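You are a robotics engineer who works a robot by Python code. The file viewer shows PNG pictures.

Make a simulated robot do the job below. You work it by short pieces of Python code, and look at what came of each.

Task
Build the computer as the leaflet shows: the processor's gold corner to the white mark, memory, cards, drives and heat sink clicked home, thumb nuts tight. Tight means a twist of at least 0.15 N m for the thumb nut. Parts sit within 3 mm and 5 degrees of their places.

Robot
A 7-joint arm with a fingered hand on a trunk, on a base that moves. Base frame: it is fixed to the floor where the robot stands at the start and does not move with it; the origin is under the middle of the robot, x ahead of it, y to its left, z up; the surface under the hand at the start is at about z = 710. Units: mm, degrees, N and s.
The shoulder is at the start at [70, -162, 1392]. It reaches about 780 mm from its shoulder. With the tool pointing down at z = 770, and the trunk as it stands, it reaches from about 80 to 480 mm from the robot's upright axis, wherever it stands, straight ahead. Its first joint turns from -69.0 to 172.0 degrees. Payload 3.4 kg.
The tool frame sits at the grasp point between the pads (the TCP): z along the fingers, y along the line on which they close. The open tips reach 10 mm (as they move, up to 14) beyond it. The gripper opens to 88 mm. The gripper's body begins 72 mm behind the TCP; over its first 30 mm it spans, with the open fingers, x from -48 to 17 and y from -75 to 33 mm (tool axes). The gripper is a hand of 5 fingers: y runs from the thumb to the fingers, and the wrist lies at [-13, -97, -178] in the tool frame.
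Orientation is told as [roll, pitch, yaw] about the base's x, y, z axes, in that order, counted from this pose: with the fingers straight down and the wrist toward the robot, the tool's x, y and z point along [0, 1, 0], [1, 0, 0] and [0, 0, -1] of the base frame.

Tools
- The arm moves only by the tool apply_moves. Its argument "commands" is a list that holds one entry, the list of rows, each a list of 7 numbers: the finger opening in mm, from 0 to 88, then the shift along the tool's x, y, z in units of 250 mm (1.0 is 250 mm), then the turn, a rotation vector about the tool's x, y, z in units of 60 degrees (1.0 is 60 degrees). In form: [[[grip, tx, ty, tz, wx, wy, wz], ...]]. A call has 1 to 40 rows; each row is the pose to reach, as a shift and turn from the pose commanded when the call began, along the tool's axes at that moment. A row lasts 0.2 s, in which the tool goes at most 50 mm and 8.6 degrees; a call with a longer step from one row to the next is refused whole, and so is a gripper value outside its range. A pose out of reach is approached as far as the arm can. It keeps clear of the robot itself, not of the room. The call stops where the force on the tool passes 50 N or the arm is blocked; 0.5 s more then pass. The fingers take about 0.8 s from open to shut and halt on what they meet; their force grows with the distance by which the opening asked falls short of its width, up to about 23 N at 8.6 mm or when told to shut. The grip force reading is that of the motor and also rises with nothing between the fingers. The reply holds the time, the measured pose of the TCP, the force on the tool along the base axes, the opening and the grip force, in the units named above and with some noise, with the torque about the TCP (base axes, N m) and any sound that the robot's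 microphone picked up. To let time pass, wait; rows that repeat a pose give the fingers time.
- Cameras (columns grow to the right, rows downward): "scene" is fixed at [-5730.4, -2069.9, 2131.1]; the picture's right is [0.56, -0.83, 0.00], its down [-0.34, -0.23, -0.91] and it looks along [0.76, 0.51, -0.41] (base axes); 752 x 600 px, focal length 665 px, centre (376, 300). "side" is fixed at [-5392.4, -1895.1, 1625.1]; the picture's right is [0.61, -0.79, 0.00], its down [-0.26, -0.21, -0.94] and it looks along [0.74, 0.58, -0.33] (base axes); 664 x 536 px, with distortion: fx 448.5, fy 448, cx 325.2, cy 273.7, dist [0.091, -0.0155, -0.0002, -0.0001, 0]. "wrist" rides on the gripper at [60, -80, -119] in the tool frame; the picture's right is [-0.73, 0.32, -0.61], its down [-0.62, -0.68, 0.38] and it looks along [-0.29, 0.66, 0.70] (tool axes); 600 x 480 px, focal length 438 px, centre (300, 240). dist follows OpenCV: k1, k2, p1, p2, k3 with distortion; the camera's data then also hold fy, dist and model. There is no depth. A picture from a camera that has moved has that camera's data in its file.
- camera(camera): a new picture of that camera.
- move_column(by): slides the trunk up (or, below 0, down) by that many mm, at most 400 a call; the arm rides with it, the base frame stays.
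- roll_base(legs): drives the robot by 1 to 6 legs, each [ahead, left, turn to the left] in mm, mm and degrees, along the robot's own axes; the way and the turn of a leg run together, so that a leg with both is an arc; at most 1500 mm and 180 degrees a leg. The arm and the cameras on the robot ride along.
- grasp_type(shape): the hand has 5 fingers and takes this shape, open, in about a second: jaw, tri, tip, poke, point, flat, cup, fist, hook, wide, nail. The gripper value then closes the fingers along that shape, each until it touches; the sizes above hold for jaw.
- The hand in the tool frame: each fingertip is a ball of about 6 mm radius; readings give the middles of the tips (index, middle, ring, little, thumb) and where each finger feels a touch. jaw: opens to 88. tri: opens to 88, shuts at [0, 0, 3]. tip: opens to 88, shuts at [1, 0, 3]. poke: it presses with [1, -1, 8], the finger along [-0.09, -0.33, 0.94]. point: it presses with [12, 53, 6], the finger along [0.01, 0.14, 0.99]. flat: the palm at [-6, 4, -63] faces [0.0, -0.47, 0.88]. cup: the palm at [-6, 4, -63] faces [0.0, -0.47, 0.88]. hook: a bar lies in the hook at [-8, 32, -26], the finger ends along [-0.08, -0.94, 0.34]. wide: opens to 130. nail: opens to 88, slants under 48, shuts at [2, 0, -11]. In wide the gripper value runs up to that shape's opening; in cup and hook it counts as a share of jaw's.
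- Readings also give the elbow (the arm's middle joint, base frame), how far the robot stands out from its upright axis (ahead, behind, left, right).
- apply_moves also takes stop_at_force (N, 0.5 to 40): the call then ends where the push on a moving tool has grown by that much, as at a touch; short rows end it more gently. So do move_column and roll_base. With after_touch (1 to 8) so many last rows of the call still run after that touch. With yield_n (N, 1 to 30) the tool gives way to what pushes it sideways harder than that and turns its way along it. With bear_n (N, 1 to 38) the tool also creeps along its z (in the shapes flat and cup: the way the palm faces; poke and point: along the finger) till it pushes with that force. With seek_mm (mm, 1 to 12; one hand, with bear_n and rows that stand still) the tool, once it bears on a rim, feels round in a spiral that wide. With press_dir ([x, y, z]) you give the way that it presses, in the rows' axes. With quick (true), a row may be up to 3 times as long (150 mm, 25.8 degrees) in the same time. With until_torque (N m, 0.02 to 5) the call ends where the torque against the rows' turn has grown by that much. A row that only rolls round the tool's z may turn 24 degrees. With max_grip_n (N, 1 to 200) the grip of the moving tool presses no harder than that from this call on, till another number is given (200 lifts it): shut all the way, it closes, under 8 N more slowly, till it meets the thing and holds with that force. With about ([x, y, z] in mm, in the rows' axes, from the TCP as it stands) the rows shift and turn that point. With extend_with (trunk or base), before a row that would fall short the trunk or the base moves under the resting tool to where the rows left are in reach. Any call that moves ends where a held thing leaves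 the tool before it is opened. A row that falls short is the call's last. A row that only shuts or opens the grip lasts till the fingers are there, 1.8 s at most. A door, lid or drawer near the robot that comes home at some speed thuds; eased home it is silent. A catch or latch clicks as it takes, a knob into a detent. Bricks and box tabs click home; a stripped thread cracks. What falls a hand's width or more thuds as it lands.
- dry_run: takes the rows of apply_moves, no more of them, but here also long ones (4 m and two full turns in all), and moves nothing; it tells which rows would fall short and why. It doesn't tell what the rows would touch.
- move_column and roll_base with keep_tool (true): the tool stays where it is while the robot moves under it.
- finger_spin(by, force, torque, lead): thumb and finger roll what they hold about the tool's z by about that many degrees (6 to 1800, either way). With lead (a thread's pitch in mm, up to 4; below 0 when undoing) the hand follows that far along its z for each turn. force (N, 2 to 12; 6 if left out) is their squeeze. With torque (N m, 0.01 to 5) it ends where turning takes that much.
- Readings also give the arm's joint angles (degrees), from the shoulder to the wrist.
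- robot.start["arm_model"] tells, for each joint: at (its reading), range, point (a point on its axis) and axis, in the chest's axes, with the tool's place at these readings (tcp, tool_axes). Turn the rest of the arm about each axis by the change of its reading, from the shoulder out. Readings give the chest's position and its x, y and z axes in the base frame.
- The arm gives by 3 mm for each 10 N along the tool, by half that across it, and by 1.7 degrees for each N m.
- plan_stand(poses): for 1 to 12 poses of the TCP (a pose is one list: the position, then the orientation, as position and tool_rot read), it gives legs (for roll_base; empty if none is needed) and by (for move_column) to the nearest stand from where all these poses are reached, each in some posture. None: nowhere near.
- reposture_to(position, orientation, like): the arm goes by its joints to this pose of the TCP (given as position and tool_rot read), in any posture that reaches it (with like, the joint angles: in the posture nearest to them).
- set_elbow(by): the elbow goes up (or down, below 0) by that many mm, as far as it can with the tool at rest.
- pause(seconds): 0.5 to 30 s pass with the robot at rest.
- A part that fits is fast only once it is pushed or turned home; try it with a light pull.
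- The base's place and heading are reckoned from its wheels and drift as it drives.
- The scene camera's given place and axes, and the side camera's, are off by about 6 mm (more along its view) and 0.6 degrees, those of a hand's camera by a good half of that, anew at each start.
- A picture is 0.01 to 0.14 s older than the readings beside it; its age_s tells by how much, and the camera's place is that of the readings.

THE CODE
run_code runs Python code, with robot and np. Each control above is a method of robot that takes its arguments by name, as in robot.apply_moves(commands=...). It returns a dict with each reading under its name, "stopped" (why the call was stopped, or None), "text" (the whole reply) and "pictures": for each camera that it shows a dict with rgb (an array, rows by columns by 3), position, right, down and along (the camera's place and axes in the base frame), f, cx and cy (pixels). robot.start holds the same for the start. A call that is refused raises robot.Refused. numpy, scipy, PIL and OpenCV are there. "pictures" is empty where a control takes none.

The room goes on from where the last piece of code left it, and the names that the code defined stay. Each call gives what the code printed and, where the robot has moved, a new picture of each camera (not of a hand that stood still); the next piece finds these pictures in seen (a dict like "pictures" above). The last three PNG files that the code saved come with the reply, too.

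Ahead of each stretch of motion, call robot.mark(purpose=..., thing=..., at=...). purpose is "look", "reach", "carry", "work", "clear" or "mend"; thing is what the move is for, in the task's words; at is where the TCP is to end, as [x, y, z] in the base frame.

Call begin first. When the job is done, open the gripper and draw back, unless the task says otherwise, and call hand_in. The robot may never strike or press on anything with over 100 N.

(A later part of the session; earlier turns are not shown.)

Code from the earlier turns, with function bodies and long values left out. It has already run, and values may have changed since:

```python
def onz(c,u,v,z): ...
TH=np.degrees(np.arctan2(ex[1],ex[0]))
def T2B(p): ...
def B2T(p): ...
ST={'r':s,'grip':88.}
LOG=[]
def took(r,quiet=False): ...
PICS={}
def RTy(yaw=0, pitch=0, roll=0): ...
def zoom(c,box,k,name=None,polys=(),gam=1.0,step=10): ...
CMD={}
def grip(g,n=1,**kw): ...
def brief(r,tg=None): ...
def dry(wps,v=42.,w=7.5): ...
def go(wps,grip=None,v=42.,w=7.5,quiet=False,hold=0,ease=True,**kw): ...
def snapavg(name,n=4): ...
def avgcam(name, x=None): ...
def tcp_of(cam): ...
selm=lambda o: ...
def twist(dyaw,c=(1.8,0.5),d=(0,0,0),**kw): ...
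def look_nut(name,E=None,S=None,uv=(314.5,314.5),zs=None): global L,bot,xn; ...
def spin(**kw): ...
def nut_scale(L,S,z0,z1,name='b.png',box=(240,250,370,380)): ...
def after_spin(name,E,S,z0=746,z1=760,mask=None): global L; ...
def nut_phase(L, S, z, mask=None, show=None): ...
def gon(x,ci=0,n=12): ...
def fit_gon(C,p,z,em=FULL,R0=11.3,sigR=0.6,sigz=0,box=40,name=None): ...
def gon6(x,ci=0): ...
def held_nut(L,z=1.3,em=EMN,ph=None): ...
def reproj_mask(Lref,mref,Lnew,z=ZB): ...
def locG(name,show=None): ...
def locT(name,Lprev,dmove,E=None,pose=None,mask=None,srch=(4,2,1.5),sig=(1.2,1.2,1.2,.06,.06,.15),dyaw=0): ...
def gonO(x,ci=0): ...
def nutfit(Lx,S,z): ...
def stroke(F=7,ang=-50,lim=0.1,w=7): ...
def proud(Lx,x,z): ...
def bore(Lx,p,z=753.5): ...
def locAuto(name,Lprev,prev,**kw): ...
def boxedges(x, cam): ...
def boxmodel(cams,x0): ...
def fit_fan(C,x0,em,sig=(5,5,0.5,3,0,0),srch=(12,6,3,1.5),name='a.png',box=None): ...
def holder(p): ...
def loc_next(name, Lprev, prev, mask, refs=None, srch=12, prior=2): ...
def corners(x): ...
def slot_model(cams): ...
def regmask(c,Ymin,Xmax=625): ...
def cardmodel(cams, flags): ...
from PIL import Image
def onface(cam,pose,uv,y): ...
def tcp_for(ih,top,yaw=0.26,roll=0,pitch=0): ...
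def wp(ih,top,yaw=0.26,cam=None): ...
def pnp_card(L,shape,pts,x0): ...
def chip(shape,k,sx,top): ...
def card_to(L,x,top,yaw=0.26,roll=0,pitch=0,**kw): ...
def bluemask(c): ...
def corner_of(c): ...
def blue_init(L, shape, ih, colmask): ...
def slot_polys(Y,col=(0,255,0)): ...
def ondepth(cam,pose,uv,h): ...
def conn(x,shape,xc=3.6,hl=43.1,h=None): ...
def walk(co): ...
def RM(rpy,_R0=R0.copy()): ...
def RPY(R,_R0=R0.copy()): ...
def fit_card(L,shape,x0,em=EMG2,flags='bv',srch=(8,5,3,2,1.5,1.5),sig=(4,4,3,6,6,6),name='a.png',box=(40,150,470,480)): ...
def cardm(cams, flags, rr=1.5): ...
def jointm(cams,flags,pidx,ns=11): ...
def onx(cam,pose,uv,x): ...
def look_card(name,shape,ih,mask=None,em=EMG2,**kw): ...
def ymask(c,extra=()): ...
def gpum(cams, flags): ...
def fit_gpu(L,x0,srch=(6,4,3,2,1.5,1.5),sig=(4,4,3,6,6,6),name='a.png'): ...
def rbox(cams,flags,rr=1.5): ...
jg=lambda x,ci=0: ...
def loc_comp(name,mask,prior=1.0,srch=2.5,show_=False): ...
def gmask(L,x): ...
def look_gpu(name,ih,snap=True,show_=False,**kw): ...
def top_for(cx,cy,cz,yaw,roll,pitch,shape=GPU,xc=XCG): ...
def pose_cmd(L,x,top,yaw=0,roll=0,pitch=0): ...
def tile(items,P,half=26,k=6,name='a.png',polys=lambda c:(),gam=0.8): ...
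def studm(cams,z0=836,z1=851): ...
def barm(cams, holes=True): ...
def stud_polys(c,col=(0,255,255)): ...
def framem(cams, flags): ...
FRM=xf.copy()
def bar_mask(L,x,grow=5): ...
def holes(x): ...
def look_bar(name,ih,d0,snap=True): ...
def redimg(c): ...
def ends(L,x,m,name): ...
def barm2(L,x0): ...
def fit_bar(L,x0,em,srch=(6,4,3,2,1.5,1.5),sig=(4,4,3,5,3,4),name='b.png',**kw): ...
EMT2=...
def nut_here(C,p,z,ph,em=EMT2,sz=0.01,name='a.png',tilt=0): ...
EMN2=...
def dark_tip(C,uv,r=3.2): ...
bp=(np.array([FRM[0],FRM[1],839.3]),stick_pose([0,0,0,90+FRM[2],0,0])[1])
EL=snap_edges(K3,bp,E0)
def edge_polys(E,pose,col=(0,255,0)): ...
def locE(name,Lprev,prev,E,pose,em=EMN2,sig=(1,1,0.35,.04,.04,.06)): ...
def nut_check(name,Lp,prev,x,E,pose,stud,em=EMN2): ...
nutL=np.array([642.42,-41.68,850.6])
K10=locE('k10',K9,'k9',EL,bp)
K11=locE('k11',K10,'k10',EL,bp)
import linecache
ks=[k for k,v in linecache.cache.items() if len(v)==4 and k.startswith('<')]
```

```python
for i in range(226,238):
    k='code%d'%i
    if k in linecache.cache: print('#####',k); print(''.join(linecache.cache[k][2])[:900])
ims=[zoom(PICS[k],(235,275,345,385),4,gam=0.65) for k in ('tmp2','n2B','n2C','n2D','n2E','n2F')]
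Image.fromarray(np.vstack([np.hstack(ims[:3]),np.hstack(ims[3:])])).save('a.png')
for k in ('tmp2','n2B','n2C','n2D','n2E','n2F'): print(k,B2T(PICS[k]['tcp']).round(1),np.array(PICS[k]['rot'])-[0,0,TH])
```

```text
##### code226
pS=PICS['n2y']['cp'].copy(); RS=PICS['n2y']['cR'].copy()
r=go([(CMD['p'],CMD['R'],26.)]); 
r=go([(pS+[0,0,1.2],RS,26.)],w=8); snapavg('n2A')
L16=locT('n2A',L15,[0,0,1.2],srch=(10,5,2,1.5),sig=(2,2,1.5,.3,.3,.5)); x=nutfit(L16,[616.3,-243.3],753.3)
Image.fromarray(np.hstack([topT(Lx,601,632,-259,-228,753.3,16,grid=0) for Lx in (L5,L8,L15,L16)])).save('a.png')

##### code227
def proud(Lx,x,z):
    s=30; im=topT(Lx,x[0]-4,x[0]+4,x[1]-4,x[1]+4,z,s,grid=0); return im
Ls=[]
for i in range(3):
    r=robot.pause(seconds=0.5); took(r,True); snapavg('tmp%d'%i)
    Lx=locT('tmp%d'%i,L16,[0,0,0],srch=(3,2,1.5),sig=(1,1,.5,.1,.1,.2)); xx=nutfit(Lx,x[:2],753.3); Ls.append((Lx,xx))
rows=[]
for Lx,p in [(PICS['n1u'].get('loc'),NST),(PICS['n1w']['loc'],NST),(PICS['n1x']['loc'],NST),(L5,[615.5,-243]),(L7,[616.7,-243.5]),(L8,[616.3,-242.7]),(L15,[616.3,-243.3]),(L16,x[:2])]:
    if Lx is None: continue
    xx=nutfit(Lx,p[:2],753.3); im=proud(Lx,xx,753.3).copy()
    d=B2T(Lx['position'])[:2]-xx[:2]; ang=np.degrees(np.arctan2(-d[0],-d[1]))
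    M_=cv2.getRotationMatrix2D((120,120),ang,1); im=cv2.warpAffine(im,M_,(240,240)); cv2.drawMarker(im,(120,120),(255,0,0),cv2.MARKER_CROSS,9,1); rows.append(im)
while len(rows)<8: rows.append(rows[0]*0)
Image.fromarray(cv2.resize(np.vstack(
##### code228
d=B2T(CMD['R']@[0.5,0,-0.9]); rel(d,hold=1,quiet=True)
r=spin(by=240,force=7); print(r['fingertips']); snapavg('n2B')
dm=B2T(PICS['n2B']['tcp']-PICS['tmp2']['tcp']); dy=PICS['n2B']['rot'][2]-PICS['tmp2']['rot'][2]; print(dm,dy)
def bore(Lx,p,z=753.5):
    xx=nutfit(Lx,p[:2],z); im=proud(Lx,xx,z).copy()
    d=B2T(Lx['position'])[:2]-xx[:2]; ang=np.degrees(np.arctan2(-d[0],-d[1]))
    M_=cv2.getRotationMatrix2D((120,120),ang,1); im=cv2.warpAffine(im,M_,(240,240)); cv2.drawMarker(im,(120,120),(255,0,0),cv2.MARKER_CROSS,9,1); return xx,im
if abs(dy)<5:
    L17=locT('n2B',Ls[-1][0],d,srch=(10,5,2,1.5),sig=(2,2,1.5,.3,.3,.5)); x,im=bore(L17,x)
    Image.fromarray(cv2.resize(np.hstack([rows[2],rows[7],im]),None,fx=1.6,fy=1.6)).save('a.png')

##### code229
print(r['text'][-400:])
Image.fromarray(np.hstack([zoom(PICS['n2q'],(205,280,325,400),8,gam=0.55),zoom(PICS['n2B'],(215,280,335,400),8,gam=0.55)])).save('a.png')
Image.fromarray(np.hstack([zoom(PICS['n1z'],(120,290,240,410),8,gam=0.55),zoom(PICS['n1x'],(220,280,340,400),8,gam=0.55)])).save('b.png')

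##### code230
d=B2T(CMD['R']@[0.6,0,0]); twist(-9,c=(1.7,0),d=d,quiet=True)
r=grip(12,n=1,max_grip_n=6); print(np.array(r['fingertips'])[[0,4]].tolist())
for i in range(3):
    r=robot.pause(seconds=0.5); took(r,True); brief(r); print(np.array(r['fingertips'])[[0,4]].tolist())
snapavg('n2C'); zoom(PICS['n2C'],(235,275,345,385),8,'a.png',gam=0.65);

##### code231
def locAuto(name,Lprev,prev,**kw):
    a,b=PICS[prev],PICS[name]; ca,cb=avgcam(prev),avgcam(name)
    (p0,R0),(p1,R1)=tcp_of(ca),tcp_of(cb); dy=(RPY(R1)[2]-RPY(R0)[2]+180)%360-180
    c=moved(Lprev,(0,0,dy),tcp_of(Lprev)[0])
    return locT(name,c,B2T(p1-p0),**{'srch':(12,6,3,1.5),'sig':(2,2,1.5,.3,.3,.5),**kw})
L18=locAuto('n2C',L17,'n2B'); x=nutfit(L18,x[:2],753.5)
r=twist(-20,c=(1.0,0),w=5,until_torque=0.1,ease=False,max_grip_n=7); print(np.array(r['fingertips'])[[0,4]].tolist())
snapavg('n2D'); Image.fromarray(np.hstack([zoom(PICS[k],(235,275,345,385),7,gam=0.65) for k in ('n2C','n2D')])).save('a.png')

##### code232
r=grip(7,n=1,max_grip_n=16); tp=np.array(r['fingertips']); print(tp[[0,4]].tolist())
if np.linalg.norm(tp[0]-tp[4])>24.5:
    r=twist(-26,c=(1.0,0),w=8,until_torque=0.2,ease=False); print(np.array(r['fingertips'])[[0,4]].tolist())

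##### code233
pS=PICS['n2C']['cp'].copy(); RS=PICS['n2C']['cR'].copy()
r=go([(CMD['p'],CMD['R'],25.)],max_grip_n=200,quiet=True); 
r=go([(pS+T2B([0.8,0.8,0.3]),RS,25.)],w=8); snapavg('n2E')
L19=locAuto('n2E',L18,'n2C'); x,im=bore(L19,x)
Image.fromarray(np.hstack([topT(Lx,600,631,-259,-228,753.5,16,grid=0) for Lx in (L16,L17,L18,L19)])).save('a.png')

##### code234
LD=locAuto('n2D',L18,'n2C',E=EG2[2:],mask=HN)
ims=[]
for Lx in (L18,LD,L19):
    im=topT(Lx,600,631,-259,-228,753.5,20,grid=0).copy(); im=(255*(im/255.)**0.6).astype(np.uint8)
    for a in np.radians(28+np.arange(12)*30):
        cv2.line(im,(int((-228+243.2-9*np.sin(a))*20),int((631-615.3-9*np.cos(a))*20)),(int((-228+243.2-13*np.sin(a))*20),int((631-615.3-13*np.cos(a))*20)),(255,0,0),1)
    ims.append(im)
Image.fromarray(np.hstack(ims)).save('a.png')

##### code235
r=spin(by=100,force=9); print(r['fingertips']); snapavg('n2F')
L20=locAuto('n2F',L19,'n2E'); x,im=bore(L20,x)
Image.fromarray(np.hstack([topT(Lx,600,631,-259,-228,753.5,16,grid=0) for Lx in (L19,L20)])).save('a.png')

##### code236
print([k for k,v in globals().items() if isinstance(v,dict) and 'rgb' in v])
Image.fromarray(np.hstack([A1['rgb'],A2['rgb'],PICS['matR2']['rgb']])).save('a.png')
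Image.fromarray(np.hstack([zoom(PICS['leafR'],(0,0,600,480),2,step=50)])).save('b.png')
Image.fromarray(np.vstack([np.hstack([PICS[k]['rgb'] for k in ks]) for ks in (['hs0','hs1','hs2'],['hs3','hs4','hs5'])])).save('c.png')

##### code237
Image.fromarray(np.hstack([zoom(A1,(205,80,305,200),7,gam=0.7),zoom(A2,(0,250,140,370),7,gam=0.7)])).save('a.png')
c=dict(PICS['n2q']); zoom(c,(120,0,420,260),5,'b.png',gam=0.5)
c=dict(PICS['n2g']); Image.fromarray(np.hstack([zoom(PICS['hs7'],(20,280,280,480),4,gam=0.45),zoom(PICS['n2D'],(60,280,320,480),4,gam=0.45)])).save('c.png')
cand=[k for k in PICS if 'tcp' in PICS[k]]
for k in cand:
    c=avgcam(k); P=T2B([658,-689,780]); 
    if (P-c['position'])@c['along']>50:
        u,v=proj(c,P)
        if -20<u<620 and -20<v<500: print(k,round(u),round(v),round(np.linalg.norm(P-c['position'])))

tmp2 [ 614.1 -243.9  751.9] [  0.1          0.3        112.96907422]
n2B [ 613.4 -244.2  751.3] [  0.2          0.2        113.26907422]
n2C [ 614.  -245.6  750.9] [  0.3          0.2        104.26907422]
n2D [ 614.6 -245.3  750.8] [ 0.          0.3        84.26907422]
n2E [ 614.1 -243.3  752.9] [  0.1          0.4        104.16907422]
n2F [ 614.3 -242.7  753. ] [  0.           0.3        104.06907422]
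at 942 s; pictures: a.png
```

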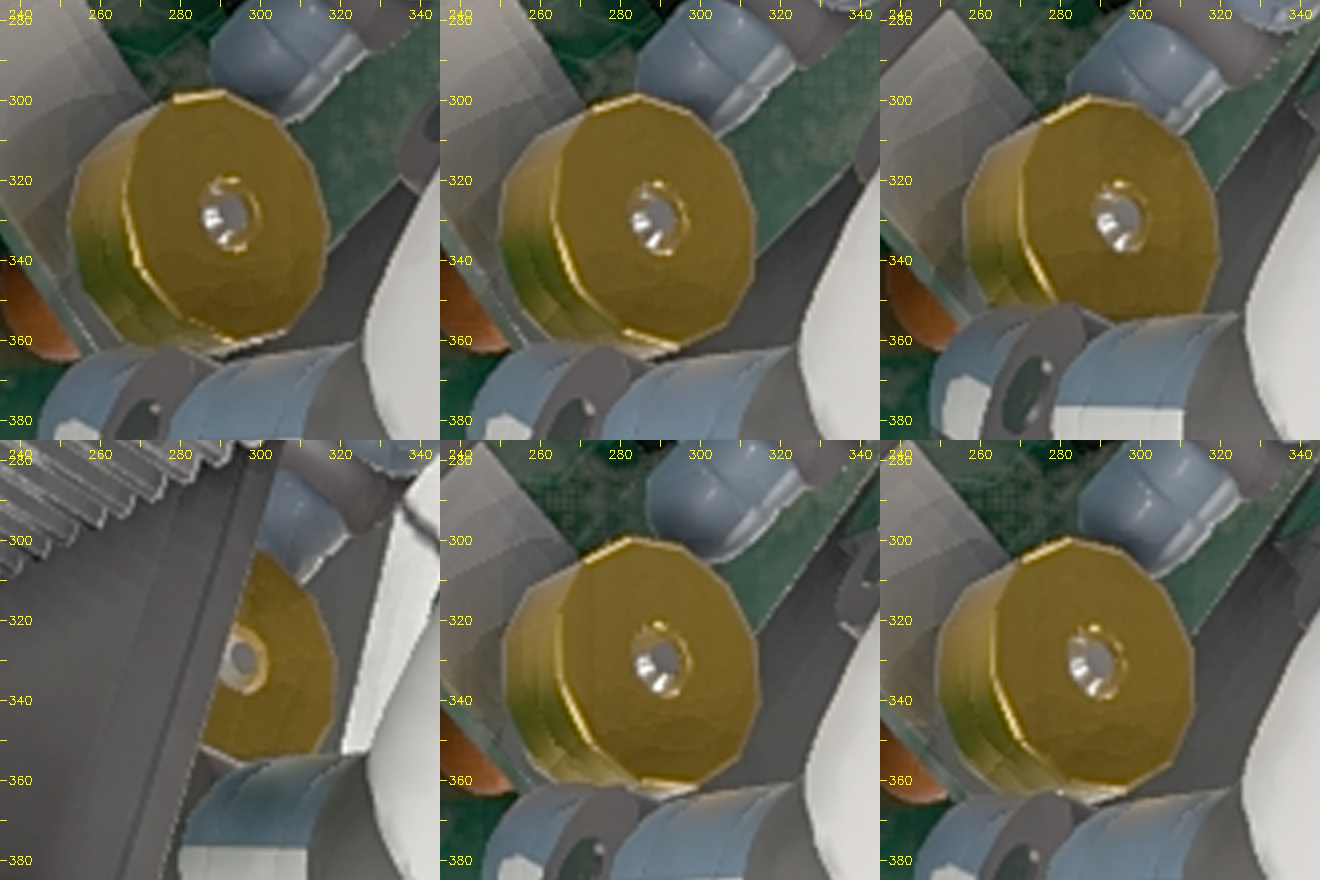

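```python
print(np.array(ST['r']['fingertips'])[[0,4]].tolist())
r=robot.pause(seconds=0.5); took(r,True); brief(r); print(np.array(r['fingertips'])[[0,4]].tolist())
for e in LOG:
    if 'position' in e and (666<e['time_s']<684 or 449<e['time_s']<453 or 389<e['time_s']<391 or e['time_s']>937):
        print(e['time_s'],(RPY(RM(e['tool_rot']))-[0,0,TH]).round(1)[2],B2T(e['wrist_torque']).round(2)[2],e['finger_force'],np.array(e['fingertips'])[[0,4]].tolist(),e['robot x, y, heading'],e['chest position'][2])
print(FRM, bp)
```

```text
[[1.3, 10.7, 3.2], [-1.8, -15.2, 2.0]]
t=942.7 T=[642.9, -41.8, 849.4] rot=[-0.2, -0.1, 2.1] F=[1.0, -0.6, 0.3] M=[0.03, -0.01, 0.22] w=13.5 ff=20.4 q=[69, 62, -109, 118, 19, -64, 100]
   | mean force: [1.26, -0.8, 1.17]
   | touch: [[0.5, 9.5, 3.3], -, -, -, [0.8, -12.1, 1.6]]
[[0.1, 12.1, 3.4], [-0.5, -15.6, 2.7]]
390.1 -105.0 0.12 18.0 [[0.8, 11.7, 3.1], [-3.8, -14.4, 2.1]] [28.9, -261.9, 69.1] 1326.2
390.7 -105.0 0.03 17.7 [[2.4, 13.1, 2.8], [-2.3, -14.0, 1.1]] [28.9, -261.9, 69.1] 1327.1
450.3 -69.2 0.02 23.7 [[0.7, 12.2, 3.2], [0.1, -15.0, 1.5]] [28.9, -261.9, 69.1] 1326.1
452.1 -105.8 0.25 22.8 [[1.3, 9.9, 3.0], [-9.4, -15.0, 0.9]] [28.9, -261.9, 69.1] 1327.2
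666.6 104.3 0.02 0.1 [[-0.3, 18.0, 3.6], [0.1, -18.7, 2.1]] [113.7, -126.6, -3.8] 1224.1
667.7 104.4 -0.01 4.3 [[0.3, 13.4, 3.1], [0.8, -15.7, 2.0]] [113.7, -126.6, -3.8] 1224.1
668.2 104.4 0.03 3.3 [[-0.5, 14.2, 3.8], [0.4, -17.3, 2.4]] [113.7, -126.6, -3.8] 1224.1
668.7 104.3 -0.01 2.8 [[-0.5, 14.2, 3.8], [0.4, -17.3, 2.4]] [113.7, -126.6, -3.8] 1224.1
669.2 104.3 -0.02 3.2 [[-0.5, 14.2, 3.8], [0.4, -17.3, 2.4]] [113.7, -126.6, -3.8] 1224.1
670.7 84.3 0.0 4.4 [[-0.3, 12.7, 2.8], [-0.6, -15.7, 3.7]] [113.7, -126.6, -3.7] 1224.8
671.4 84.3 0.02 9.4 [[-0.3, 12.7, 2.8], [0.2, -15.1, 2.1]] [113.7, -126.6, -3.8] 1224.9
672.7 58.6 -0.04 15.7 [[4.1, 8.4, 2.5], [-2.8, -11.3, 0.8]] [113.7, -126.6, -3.8] 1225.1
674.0 58.6 0.03 0.0 [[-0.2, 19.0, 2.9], [-1.2, -20.6, 2.8]] [113.7, -126.6, -3.8] 1224.9
675.9 104.2 0.0 0.0 [[-0.2, 19.0, 2.9], [-1.2, -20.6, 2.8]] [113.7, -126.6, -3.8] 1224.5
683.2 104.1 0.01 0.0 [[0.1, 16.9, 2.5], [0.1, -19.6, 2.9]] [113.9, -126.6, -3.7] 1224.5
937.4 33.6 0.02 0.1 [[-0.1, 20.9, 3.8], [-0.9, -20.8, 2.0]] [158.5, -9.4, -5.5] 1228.1
938.7 33.5 0.0 19.7 [[0.6, 11.1, 3.3], [-0.3, -15.6, 2.6]] [158.5, -9.4, -5.5] 1228.1
942.2 2.1 0.19 19.8 [[1.3, 10.7, 3.2], [-1.8, -15.2, 2.0]] [158.5, -9.4, -5.5] 1228.1
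942.7 2.1 0.22 20.4 [[0.1, 12.1, 3.4], [-0.5, -15.6, 2.7]] [158.5, -9.4, -5.5] 1228.1
[ 642.16907571 -109.08727793    0.38124835   68.7           2.37392617    6.98301955  830.88719977  828.84345363    7.8706209 ] (array([ 642.16907571, -109.08727793,  839.3       ]), array([[-0.00665399, -0.99997786,  0.        ],
       [ 0.99997786, -0.00665399,  0.        ],
       [ 0.        ,  0.        ,  1.        ]]))
at 943 s; pictures: scene, wrist, side
```

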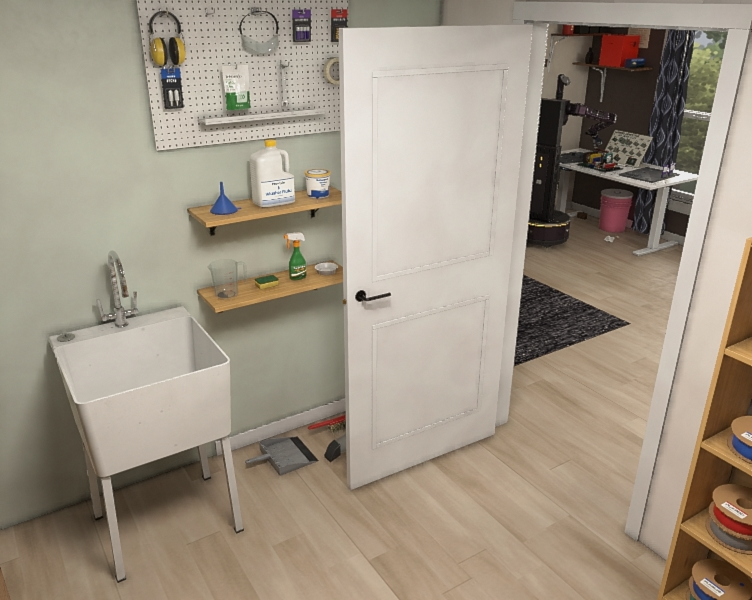

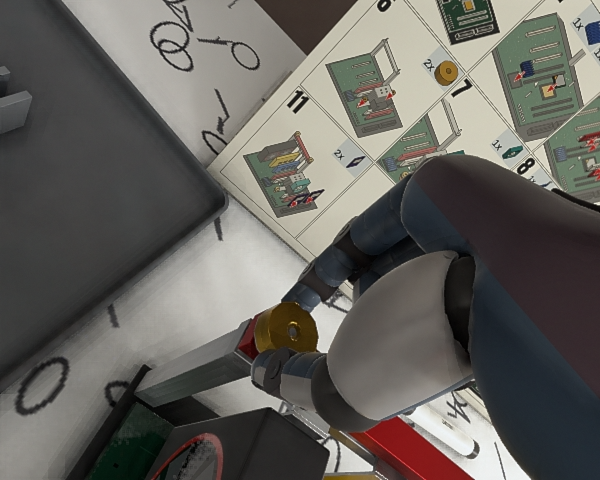

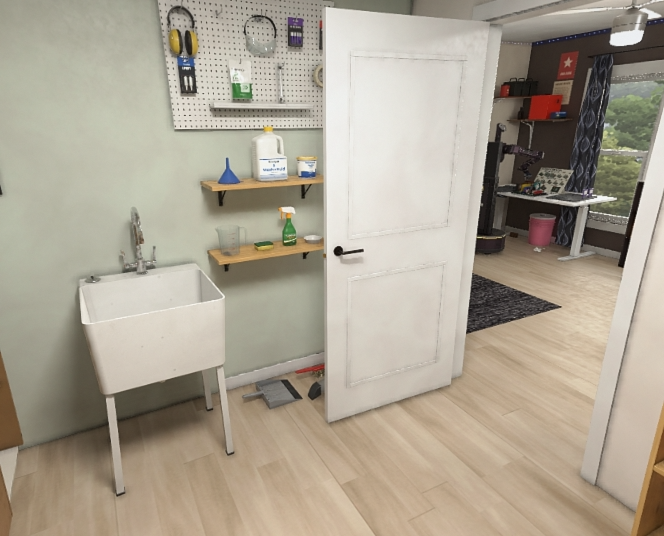

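```python
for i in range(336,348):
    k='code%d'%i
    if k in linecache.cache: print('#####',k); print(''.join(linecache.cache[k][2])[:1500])
for e in LOG:
    if 'position' in e and (795<e['time_s']<820): print(e['time_s'],B2T(e['position']).round(1),(RPY(RM(e['tool_rot']))-[0,0,TH]).round(1),e['width'],np.round(e['joint angles']))
```

```text
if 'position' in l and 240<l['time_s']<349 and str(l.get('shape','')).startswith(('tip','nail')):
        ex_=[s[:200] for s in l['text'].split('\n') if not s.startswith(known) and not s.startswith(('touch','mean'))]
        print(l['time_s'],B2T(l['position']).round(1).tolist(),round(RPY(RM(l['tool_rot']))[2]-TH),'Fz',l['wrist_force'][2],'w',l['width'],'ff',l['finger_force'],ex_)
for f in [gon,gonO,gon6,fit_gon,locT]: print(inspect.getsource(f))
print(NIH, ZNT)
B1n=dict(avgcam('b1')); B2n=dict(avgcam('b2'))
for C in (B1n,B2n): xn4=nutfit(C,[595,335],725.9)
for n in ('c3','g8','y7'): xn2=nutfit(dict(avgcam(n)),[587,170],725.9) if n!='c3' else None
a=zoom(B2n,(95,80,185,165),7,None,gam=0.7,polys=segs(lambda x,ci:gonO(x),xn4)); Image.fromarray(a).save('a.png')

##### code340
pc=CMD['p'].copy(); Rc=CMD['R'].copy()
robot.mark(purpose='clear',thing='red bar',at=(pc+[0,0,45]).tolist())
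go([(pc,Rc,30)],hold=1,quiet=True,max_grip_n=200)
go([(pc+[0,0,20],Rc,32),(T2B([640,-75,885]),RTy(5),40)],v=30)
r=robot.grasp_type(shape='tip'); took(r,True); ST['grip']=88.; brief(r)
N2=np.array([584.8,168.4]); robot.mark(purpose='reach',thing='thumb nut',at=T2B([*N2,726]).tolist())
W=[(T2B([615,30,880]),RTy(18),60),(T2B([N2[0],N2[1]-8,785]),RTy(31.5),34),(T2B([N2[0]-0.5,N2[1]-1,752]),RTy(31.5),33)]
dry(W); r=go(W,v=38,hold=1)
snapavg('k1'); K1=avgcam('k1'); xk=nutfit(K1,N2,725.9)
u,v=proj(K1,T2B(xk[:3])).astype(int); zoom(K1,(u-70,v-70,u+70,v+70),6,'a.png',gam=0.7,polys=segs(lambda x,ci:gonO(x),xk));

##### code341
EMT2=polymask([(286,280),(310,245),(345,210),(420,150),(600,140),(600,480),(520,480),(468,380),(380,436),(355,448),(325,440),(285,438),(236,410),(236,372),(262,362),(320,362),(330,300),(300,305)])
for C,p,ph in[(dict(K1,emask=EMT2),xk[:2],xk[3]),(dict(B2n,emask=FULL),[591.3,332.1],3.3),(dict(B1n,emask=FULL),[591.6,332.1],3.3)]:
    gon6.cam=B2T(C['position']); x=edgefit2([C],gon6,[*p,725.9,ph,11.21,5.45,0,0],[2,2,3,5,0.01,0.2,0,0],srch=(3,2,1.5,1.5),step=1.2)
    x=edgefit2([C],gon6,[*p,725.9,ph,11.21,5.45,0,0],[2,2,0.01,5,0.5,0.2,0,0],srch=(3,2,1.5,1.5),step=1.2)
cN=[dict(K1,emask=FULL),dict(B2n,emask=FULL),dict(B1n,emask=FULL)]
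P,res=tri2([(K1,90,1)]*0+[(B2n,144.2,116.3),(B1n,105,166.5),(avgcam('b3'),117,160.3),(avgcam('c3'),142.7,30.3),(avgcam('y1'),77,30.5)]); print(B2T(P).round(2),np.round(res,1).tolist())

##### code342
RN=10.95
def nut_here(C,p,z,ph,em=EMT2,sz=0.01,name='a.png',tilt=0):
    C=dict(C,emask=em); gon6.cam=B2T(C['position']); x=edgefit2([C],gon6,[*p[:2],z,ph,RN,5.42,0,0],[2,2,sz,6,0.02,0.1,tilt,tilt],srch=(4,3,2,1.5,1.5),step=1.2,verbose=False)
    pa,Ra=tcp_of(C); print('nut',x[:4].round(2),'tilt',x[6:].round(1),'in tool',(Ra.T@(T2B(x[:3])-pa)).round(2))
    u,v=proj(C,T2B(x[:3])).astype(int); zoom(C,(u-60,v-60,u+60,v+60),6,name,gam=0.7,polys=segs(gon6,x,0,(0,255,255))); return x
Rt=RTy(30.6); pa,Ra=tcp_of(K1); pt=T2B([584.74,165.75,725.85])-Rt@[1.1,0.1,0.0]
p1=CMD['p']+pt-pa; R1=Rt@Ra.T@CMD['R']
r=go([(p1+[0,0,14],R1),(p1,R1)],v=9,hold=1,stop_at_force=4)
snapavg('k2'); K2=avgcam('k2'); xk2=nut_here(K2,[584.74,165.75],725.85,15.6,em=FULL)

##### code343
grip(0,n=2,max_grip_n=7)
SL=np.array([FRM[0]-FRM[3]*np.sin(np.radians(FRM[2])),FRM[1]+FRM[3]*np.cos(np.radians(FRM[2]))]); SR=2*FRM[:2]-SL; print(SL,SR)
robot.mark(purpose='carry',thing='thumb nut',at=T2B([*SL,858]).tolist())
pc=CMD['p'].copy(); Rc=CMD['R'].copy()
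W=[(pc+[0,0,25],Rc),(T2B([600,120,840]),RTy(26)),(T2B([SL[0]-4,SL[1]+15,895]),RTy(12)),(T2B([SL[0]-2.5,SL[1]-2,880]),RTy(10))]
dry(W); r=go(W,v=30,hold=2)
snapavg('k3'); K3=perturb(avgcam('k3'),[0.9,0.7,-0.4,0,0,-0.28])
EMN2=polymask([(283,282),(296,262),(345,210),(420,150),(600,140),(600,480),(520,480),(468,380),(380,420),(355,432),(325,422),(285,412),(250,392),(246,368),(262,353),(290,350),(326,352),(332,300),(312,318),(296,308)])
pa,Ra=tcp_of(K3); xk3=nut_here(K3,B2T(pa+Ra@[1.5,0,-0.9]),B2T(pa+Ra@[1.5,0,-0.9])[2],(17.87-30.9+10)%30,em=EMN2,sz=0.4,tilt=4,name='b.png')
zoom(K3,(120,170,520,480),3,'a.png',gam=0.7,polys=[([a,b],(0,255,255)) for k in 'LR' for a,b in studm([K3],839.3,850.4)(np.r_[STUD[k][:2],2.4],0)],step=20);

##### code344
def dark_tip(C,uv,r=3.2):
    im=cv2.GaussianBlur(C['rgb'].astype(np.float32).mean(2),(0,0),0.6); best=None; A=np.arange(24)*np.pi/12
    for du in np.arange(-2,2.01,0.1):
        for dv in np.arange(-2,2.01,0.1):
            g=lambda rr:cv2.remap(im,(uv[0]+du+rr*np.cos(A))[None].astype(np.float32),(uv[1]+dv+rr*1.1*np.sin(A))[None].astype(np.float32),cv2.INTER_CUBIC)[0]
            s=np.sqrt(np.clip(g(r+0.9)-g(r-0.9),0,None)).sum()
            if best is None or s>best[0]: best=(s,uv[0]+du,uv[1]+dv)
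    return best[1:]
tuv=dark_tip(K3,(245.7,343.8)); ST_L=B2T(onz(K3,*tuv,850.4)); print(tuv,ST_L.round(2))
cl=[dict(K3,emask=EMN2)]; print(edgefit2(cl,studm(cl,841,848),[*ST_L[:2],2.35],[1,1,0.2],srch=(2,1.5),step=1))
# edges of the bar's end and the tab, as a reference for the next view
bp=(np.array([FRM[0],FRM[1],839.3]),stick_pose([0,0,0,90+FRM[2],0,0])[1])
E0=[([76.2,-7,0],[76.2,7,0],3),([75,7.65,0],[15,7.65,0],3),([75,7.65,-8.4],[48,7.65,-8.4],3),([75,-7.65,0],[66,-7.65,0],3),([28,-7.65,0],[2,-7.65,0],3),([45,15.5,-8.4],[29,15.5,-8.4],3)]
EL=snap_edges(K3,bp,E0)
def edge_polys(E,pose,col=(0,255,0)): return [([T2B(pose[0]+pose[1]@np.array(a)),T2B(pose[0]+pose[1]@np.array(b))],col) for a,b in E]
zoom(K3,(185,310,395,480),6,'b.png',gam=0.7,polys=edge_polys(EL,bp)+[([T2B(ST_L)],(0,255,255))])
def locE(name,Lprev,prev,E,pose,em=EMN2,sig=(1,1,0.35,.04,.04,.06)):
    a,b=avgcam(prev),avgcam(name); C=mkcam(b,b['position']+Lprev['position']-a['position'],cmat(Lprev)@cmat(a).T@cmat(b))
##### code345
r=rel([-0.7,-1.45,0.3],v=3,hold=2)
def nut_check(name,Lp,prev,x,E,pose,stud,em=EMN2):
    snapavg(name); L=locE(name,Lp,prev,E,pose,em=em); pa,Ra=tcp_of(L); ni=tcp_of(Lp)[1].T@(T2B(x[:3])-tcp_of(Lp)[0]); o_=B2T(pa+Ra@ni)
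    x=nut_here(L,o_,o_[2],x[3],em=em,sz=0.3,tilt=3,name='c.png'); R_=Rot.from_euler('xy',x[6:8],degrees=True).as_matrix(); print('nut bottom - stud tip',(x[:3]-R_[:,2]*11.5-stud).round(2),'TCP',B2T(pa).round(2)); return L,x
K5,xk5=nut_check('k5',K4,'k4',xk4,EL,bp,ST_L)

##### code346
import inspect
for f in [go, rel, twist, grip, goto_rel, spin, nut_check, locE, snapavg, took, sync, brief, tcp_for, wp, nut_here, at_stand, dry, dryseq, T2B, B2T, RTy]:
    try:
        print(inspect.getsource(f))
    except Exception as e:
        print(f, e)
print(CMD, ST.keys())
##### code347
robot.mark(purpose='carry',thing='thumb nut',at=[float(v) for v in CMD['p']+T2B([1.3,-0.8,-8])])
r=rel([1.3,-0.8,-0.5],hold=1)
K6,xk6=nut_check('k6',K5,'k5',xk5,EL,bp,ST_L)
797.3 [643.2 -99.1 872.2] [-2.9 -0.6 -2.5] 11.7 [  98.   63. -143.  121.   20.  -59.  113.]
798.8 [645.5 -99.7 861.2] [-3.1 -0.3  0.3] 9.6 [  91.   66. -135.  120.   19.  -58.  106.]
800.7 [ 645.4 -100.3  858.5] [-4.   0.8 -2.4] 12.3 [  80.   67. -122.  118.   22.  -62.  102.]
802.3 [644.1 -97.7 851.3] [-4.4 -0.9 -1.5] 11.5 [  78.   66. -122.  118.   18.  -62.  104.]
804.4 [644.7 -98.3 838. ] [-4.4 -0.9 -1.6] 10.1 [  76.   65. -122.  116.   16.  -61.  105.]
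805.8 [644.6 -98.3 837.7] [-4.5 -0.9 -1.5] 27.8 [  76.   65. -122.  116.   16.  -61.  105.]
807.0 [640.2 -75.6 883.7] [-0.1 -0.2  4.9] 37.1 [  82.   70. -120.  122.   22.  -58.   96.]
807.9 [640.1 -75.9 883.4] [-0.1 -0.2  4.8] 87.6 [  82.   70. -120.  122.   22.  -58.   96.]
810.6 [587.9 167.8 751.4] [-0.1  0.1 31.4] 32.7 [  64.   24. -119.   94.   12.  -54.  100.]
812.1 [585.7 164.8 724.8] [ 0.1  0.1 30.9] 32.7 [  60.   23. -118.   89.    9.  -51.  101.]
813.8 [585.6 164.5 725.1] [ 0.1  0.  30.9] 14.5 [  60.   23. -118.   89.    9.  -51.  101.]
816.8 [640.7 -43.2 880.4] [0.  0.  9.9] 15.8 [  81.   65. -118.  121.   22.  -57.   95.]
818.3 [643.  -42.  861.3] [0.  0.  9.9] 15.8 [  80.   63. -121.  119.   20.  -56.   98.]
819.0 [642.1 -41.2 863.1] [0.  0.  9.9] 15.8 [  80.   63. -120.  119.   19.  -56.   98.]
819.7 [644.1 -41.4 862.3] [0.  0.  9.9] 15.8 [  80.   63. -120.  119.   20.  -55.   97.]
at 943 s; pictures: none, as the robot has not moved
```

```python
pc=CMD['p'].copy(); Rc=CMD['R'].copy()
robot.mark(purpose='clear',thing='thumb nut',at=(pc+[0,0,28]).tolist())
go([(pc,Rc,31)],hold=1,quiet=True,max_grip_n=200)
N4=np.array([591.6,332.2]); robot.mark(purpose='reach',thing='thumb nut',at=T2B([*N4,726]).tolist())
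W=[(pc+[0,0,24],Rc,33),(T2B([630,10,885]),RTy(14),33),(T2B([603,200,840]),RTy(36),33),(T2B([N4[0],N4[1]-8,785]),RTy(47.5),33),(T2B([N4[0]-1.5,N4[1]-2,752]),RTy(47.5),33)]
rr=dry(W+[(T2B([N4[0],N4[1],724]),RTy(47.5),33)])
if 'every row' in rr['text']:
    r=go(W,v=38,hold=1)
    snapavg('m1'); M1=avgcam('m1'); xm=nut_here(M1,N4,725.85,2.5,em=EMT2,name='a.png')
```

```text
every row is in reach

t=947.9 T=[592.8, 333.5, 752.1] rot=[-0.1, -0.0, 47.4] F=[-0.3, -0.3, 0.0] M=[-0.02, 0.0, -0.01] w=33.3 ff=0.2 q=[61, -1, -111, 60, 30, -38, 70] err=[2.7, 3.3, 0.1]
nut [591.63 331.37 725.85   2.36] tilt [0. 0.] in tool [ 0.15 -2.31 26.7 ]
at 948 s; pictures: scene, wrist, side, a.png
```

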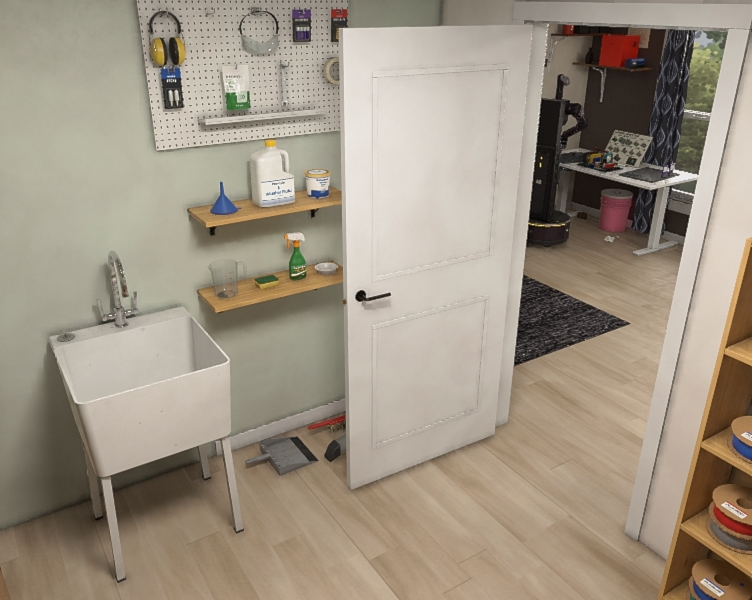

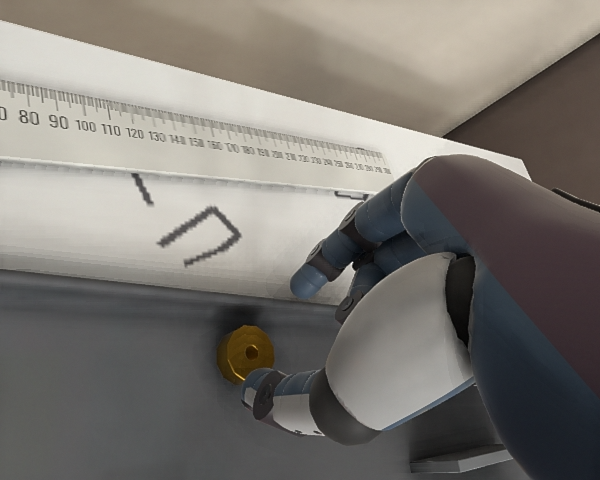

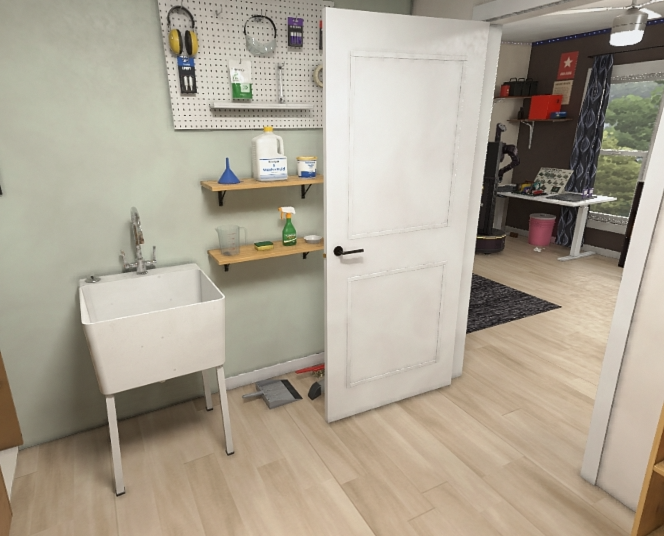

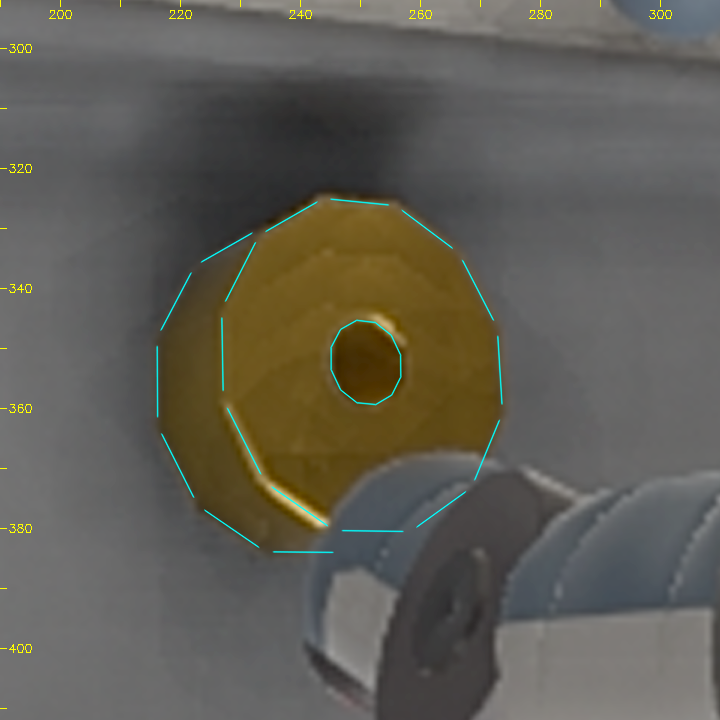

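```python
zoom(M1,(150,260,350,400),6,'a.png',gam=0.7,step=10)
for uv in[(245,295),(245,303),(245,312),(245,322)]:
    print(uv,[B2T(onz(M1,*uv,z)).round(1).tolist() for z in (714.4,718,722)])
Image.fromarray(np.hstack([zoom(PICS['k1'],(0,0,600,480),1),zoom(PICS['k2'],(0,0,600,480),1)])).save('b.png')
```

```text
(245, 295) [[603.0, 357.2, 714.4], [600.4, 356.3, 718.0], [597.6, 355.3, 722.0]]
(245, 303) [[602.0, 353.6, 714.4], [599.5, 352.8, 718.0], [596.7, 351.9, 722.0]]
(245, 312) [[601.0, 349.7, 714.4], [598.5, 349.0, 718.0], [595.7, 348.2, 722.0]]
(245, 322) [[599.8, 345.4, 714.4], [597.4, 344.8, 718.0], [594.7, 344.1, 722.0]]
at 948 s; pictures: a.png, b.png
```

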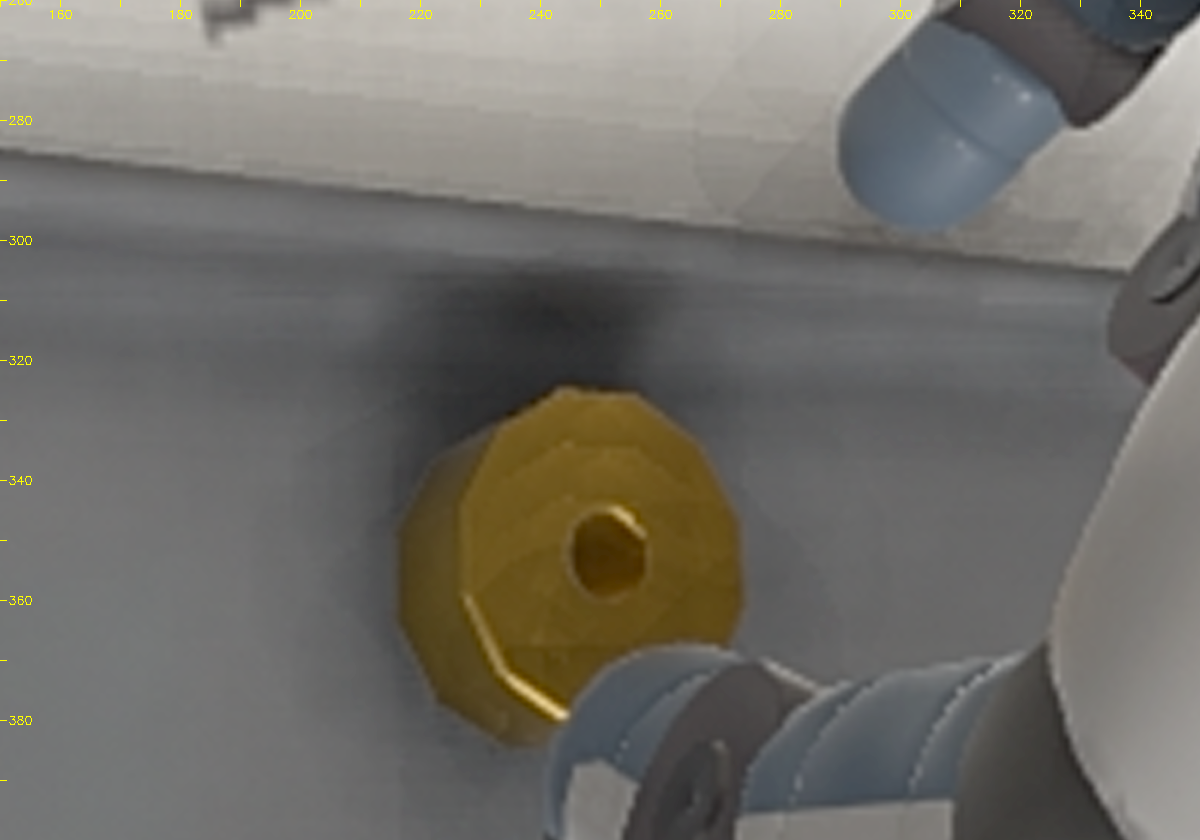

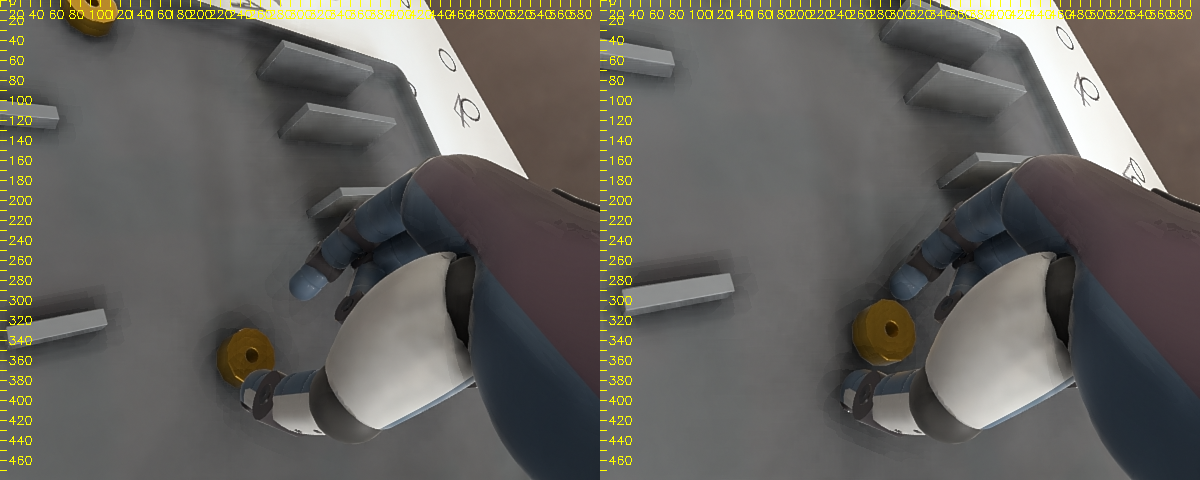

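```python
Rt=RTy(17.4); pa,Ra=tcp_of(M1); pt=T2B(xm[:3])-Rt@[1.1,0.1,-0.4]
p1=CMD['p']+pt-pa; R1=Rt@Ra.T@CMD['R']
rr=dry([(p1+[0,0,14],R1),(p1,R1)])
if 'every row' in rr['text']:
    r=go([(p1+[0,0,14],R1)],v=9,w=7,hold=1)
    snapavg('m2'); M2=avgcam('m2'); xm2=nut_here(M2,xm[:2],725.85,2.4,em=EMT2,name='a.png')
```

```text
every row is in reach

t=949.5 T=[591.7, 329.5, 738.5] rot=[0.1, 0.2, 17.7] F=[0.5, 0.4, 0.2] M=[-0.0, -0.02, 0.03] w=33.3 ff=0.1 q=[49, -6, -93, 54, 15, -60, 86] err=[3.0, 2.1, -0.4]
nut [591.61 332.04 725.85   3.21] tilt [0. 0.] in tool [ 2.71  1.2  13.76]
at 950 s; pictures: scene, wrist, side, a.png
```

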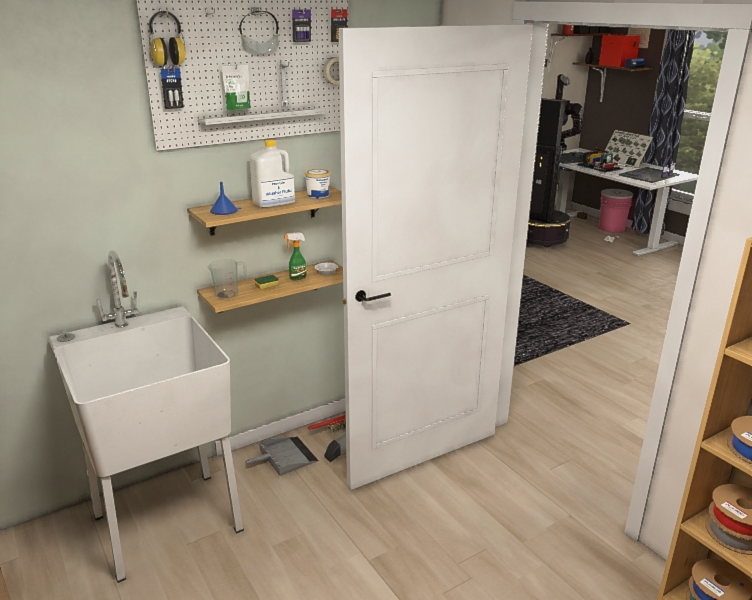

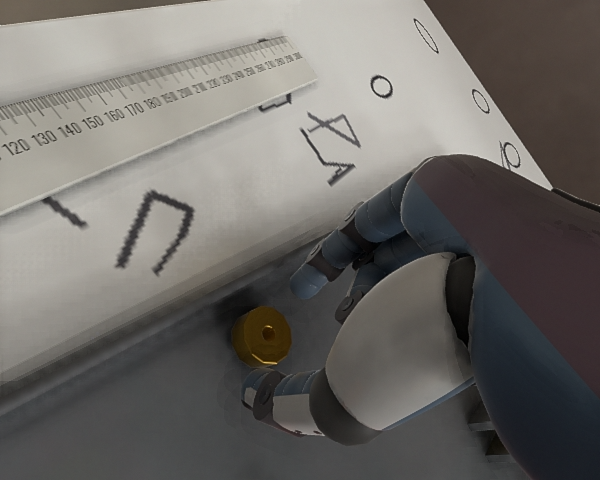

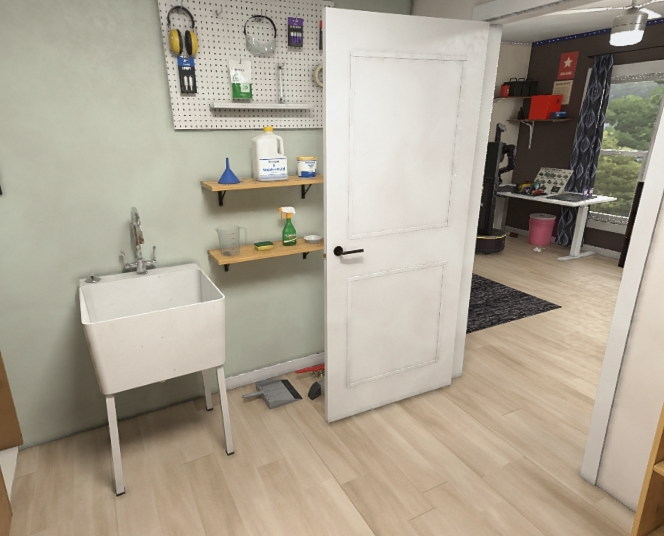

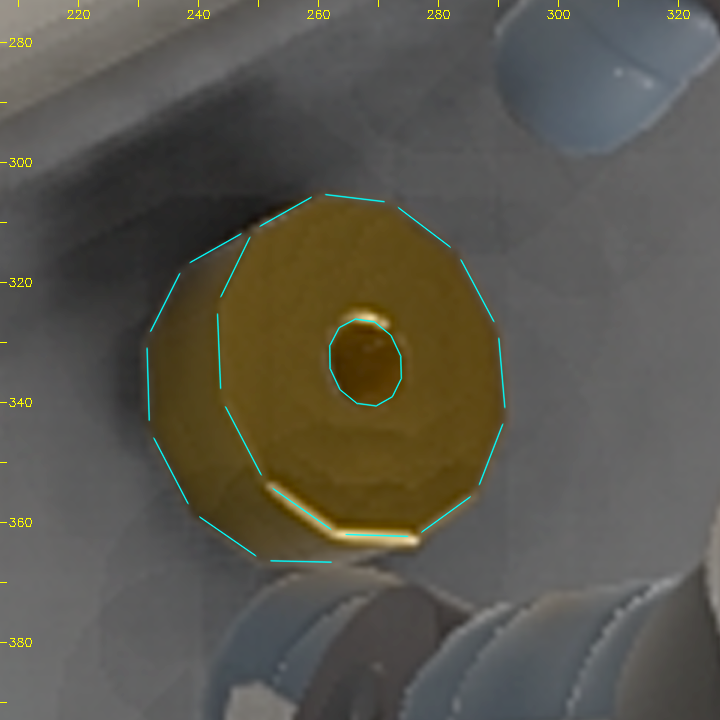

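```python
pa,Ra=tcp_of(M2); pt=T2B(xm2[:3])-Ra@[1.0,-0.2,-0.4]
p1=CMD['p']+pt-pa
r=go([(p1+[0,0,7],CMD['R']),(p1,CMD['R'])],v=6,hold=1,stop_at_force=4)
snapavg('m3'); M3=avgcam('m3'); xm3=nut_here(M3,xm2[:2],725.85,2.8,em=EMT2,name='a.png')
```

```text
t=950.7 T=[591.2, 329.1, 726.2] rot=[0.3, 0.2, 17.4] F=[0.1, 0.5, -0.3] M=[-0.02, -0.02, -0.01] w=33.3 ff=0.0 q=[48, -8, -94, 49, 14, -57, 87] err=[1.8, -0.4, 1.5]
   | touch: [[3.5, 24.6, 9.7], -, -, -, -]
nut [591.87 331.84 725.85   3.95] tilt [0. 0.] in tool [2.05 1.58 0.18]
at 951 s; pictures: scene, wrist, side, a.png
```

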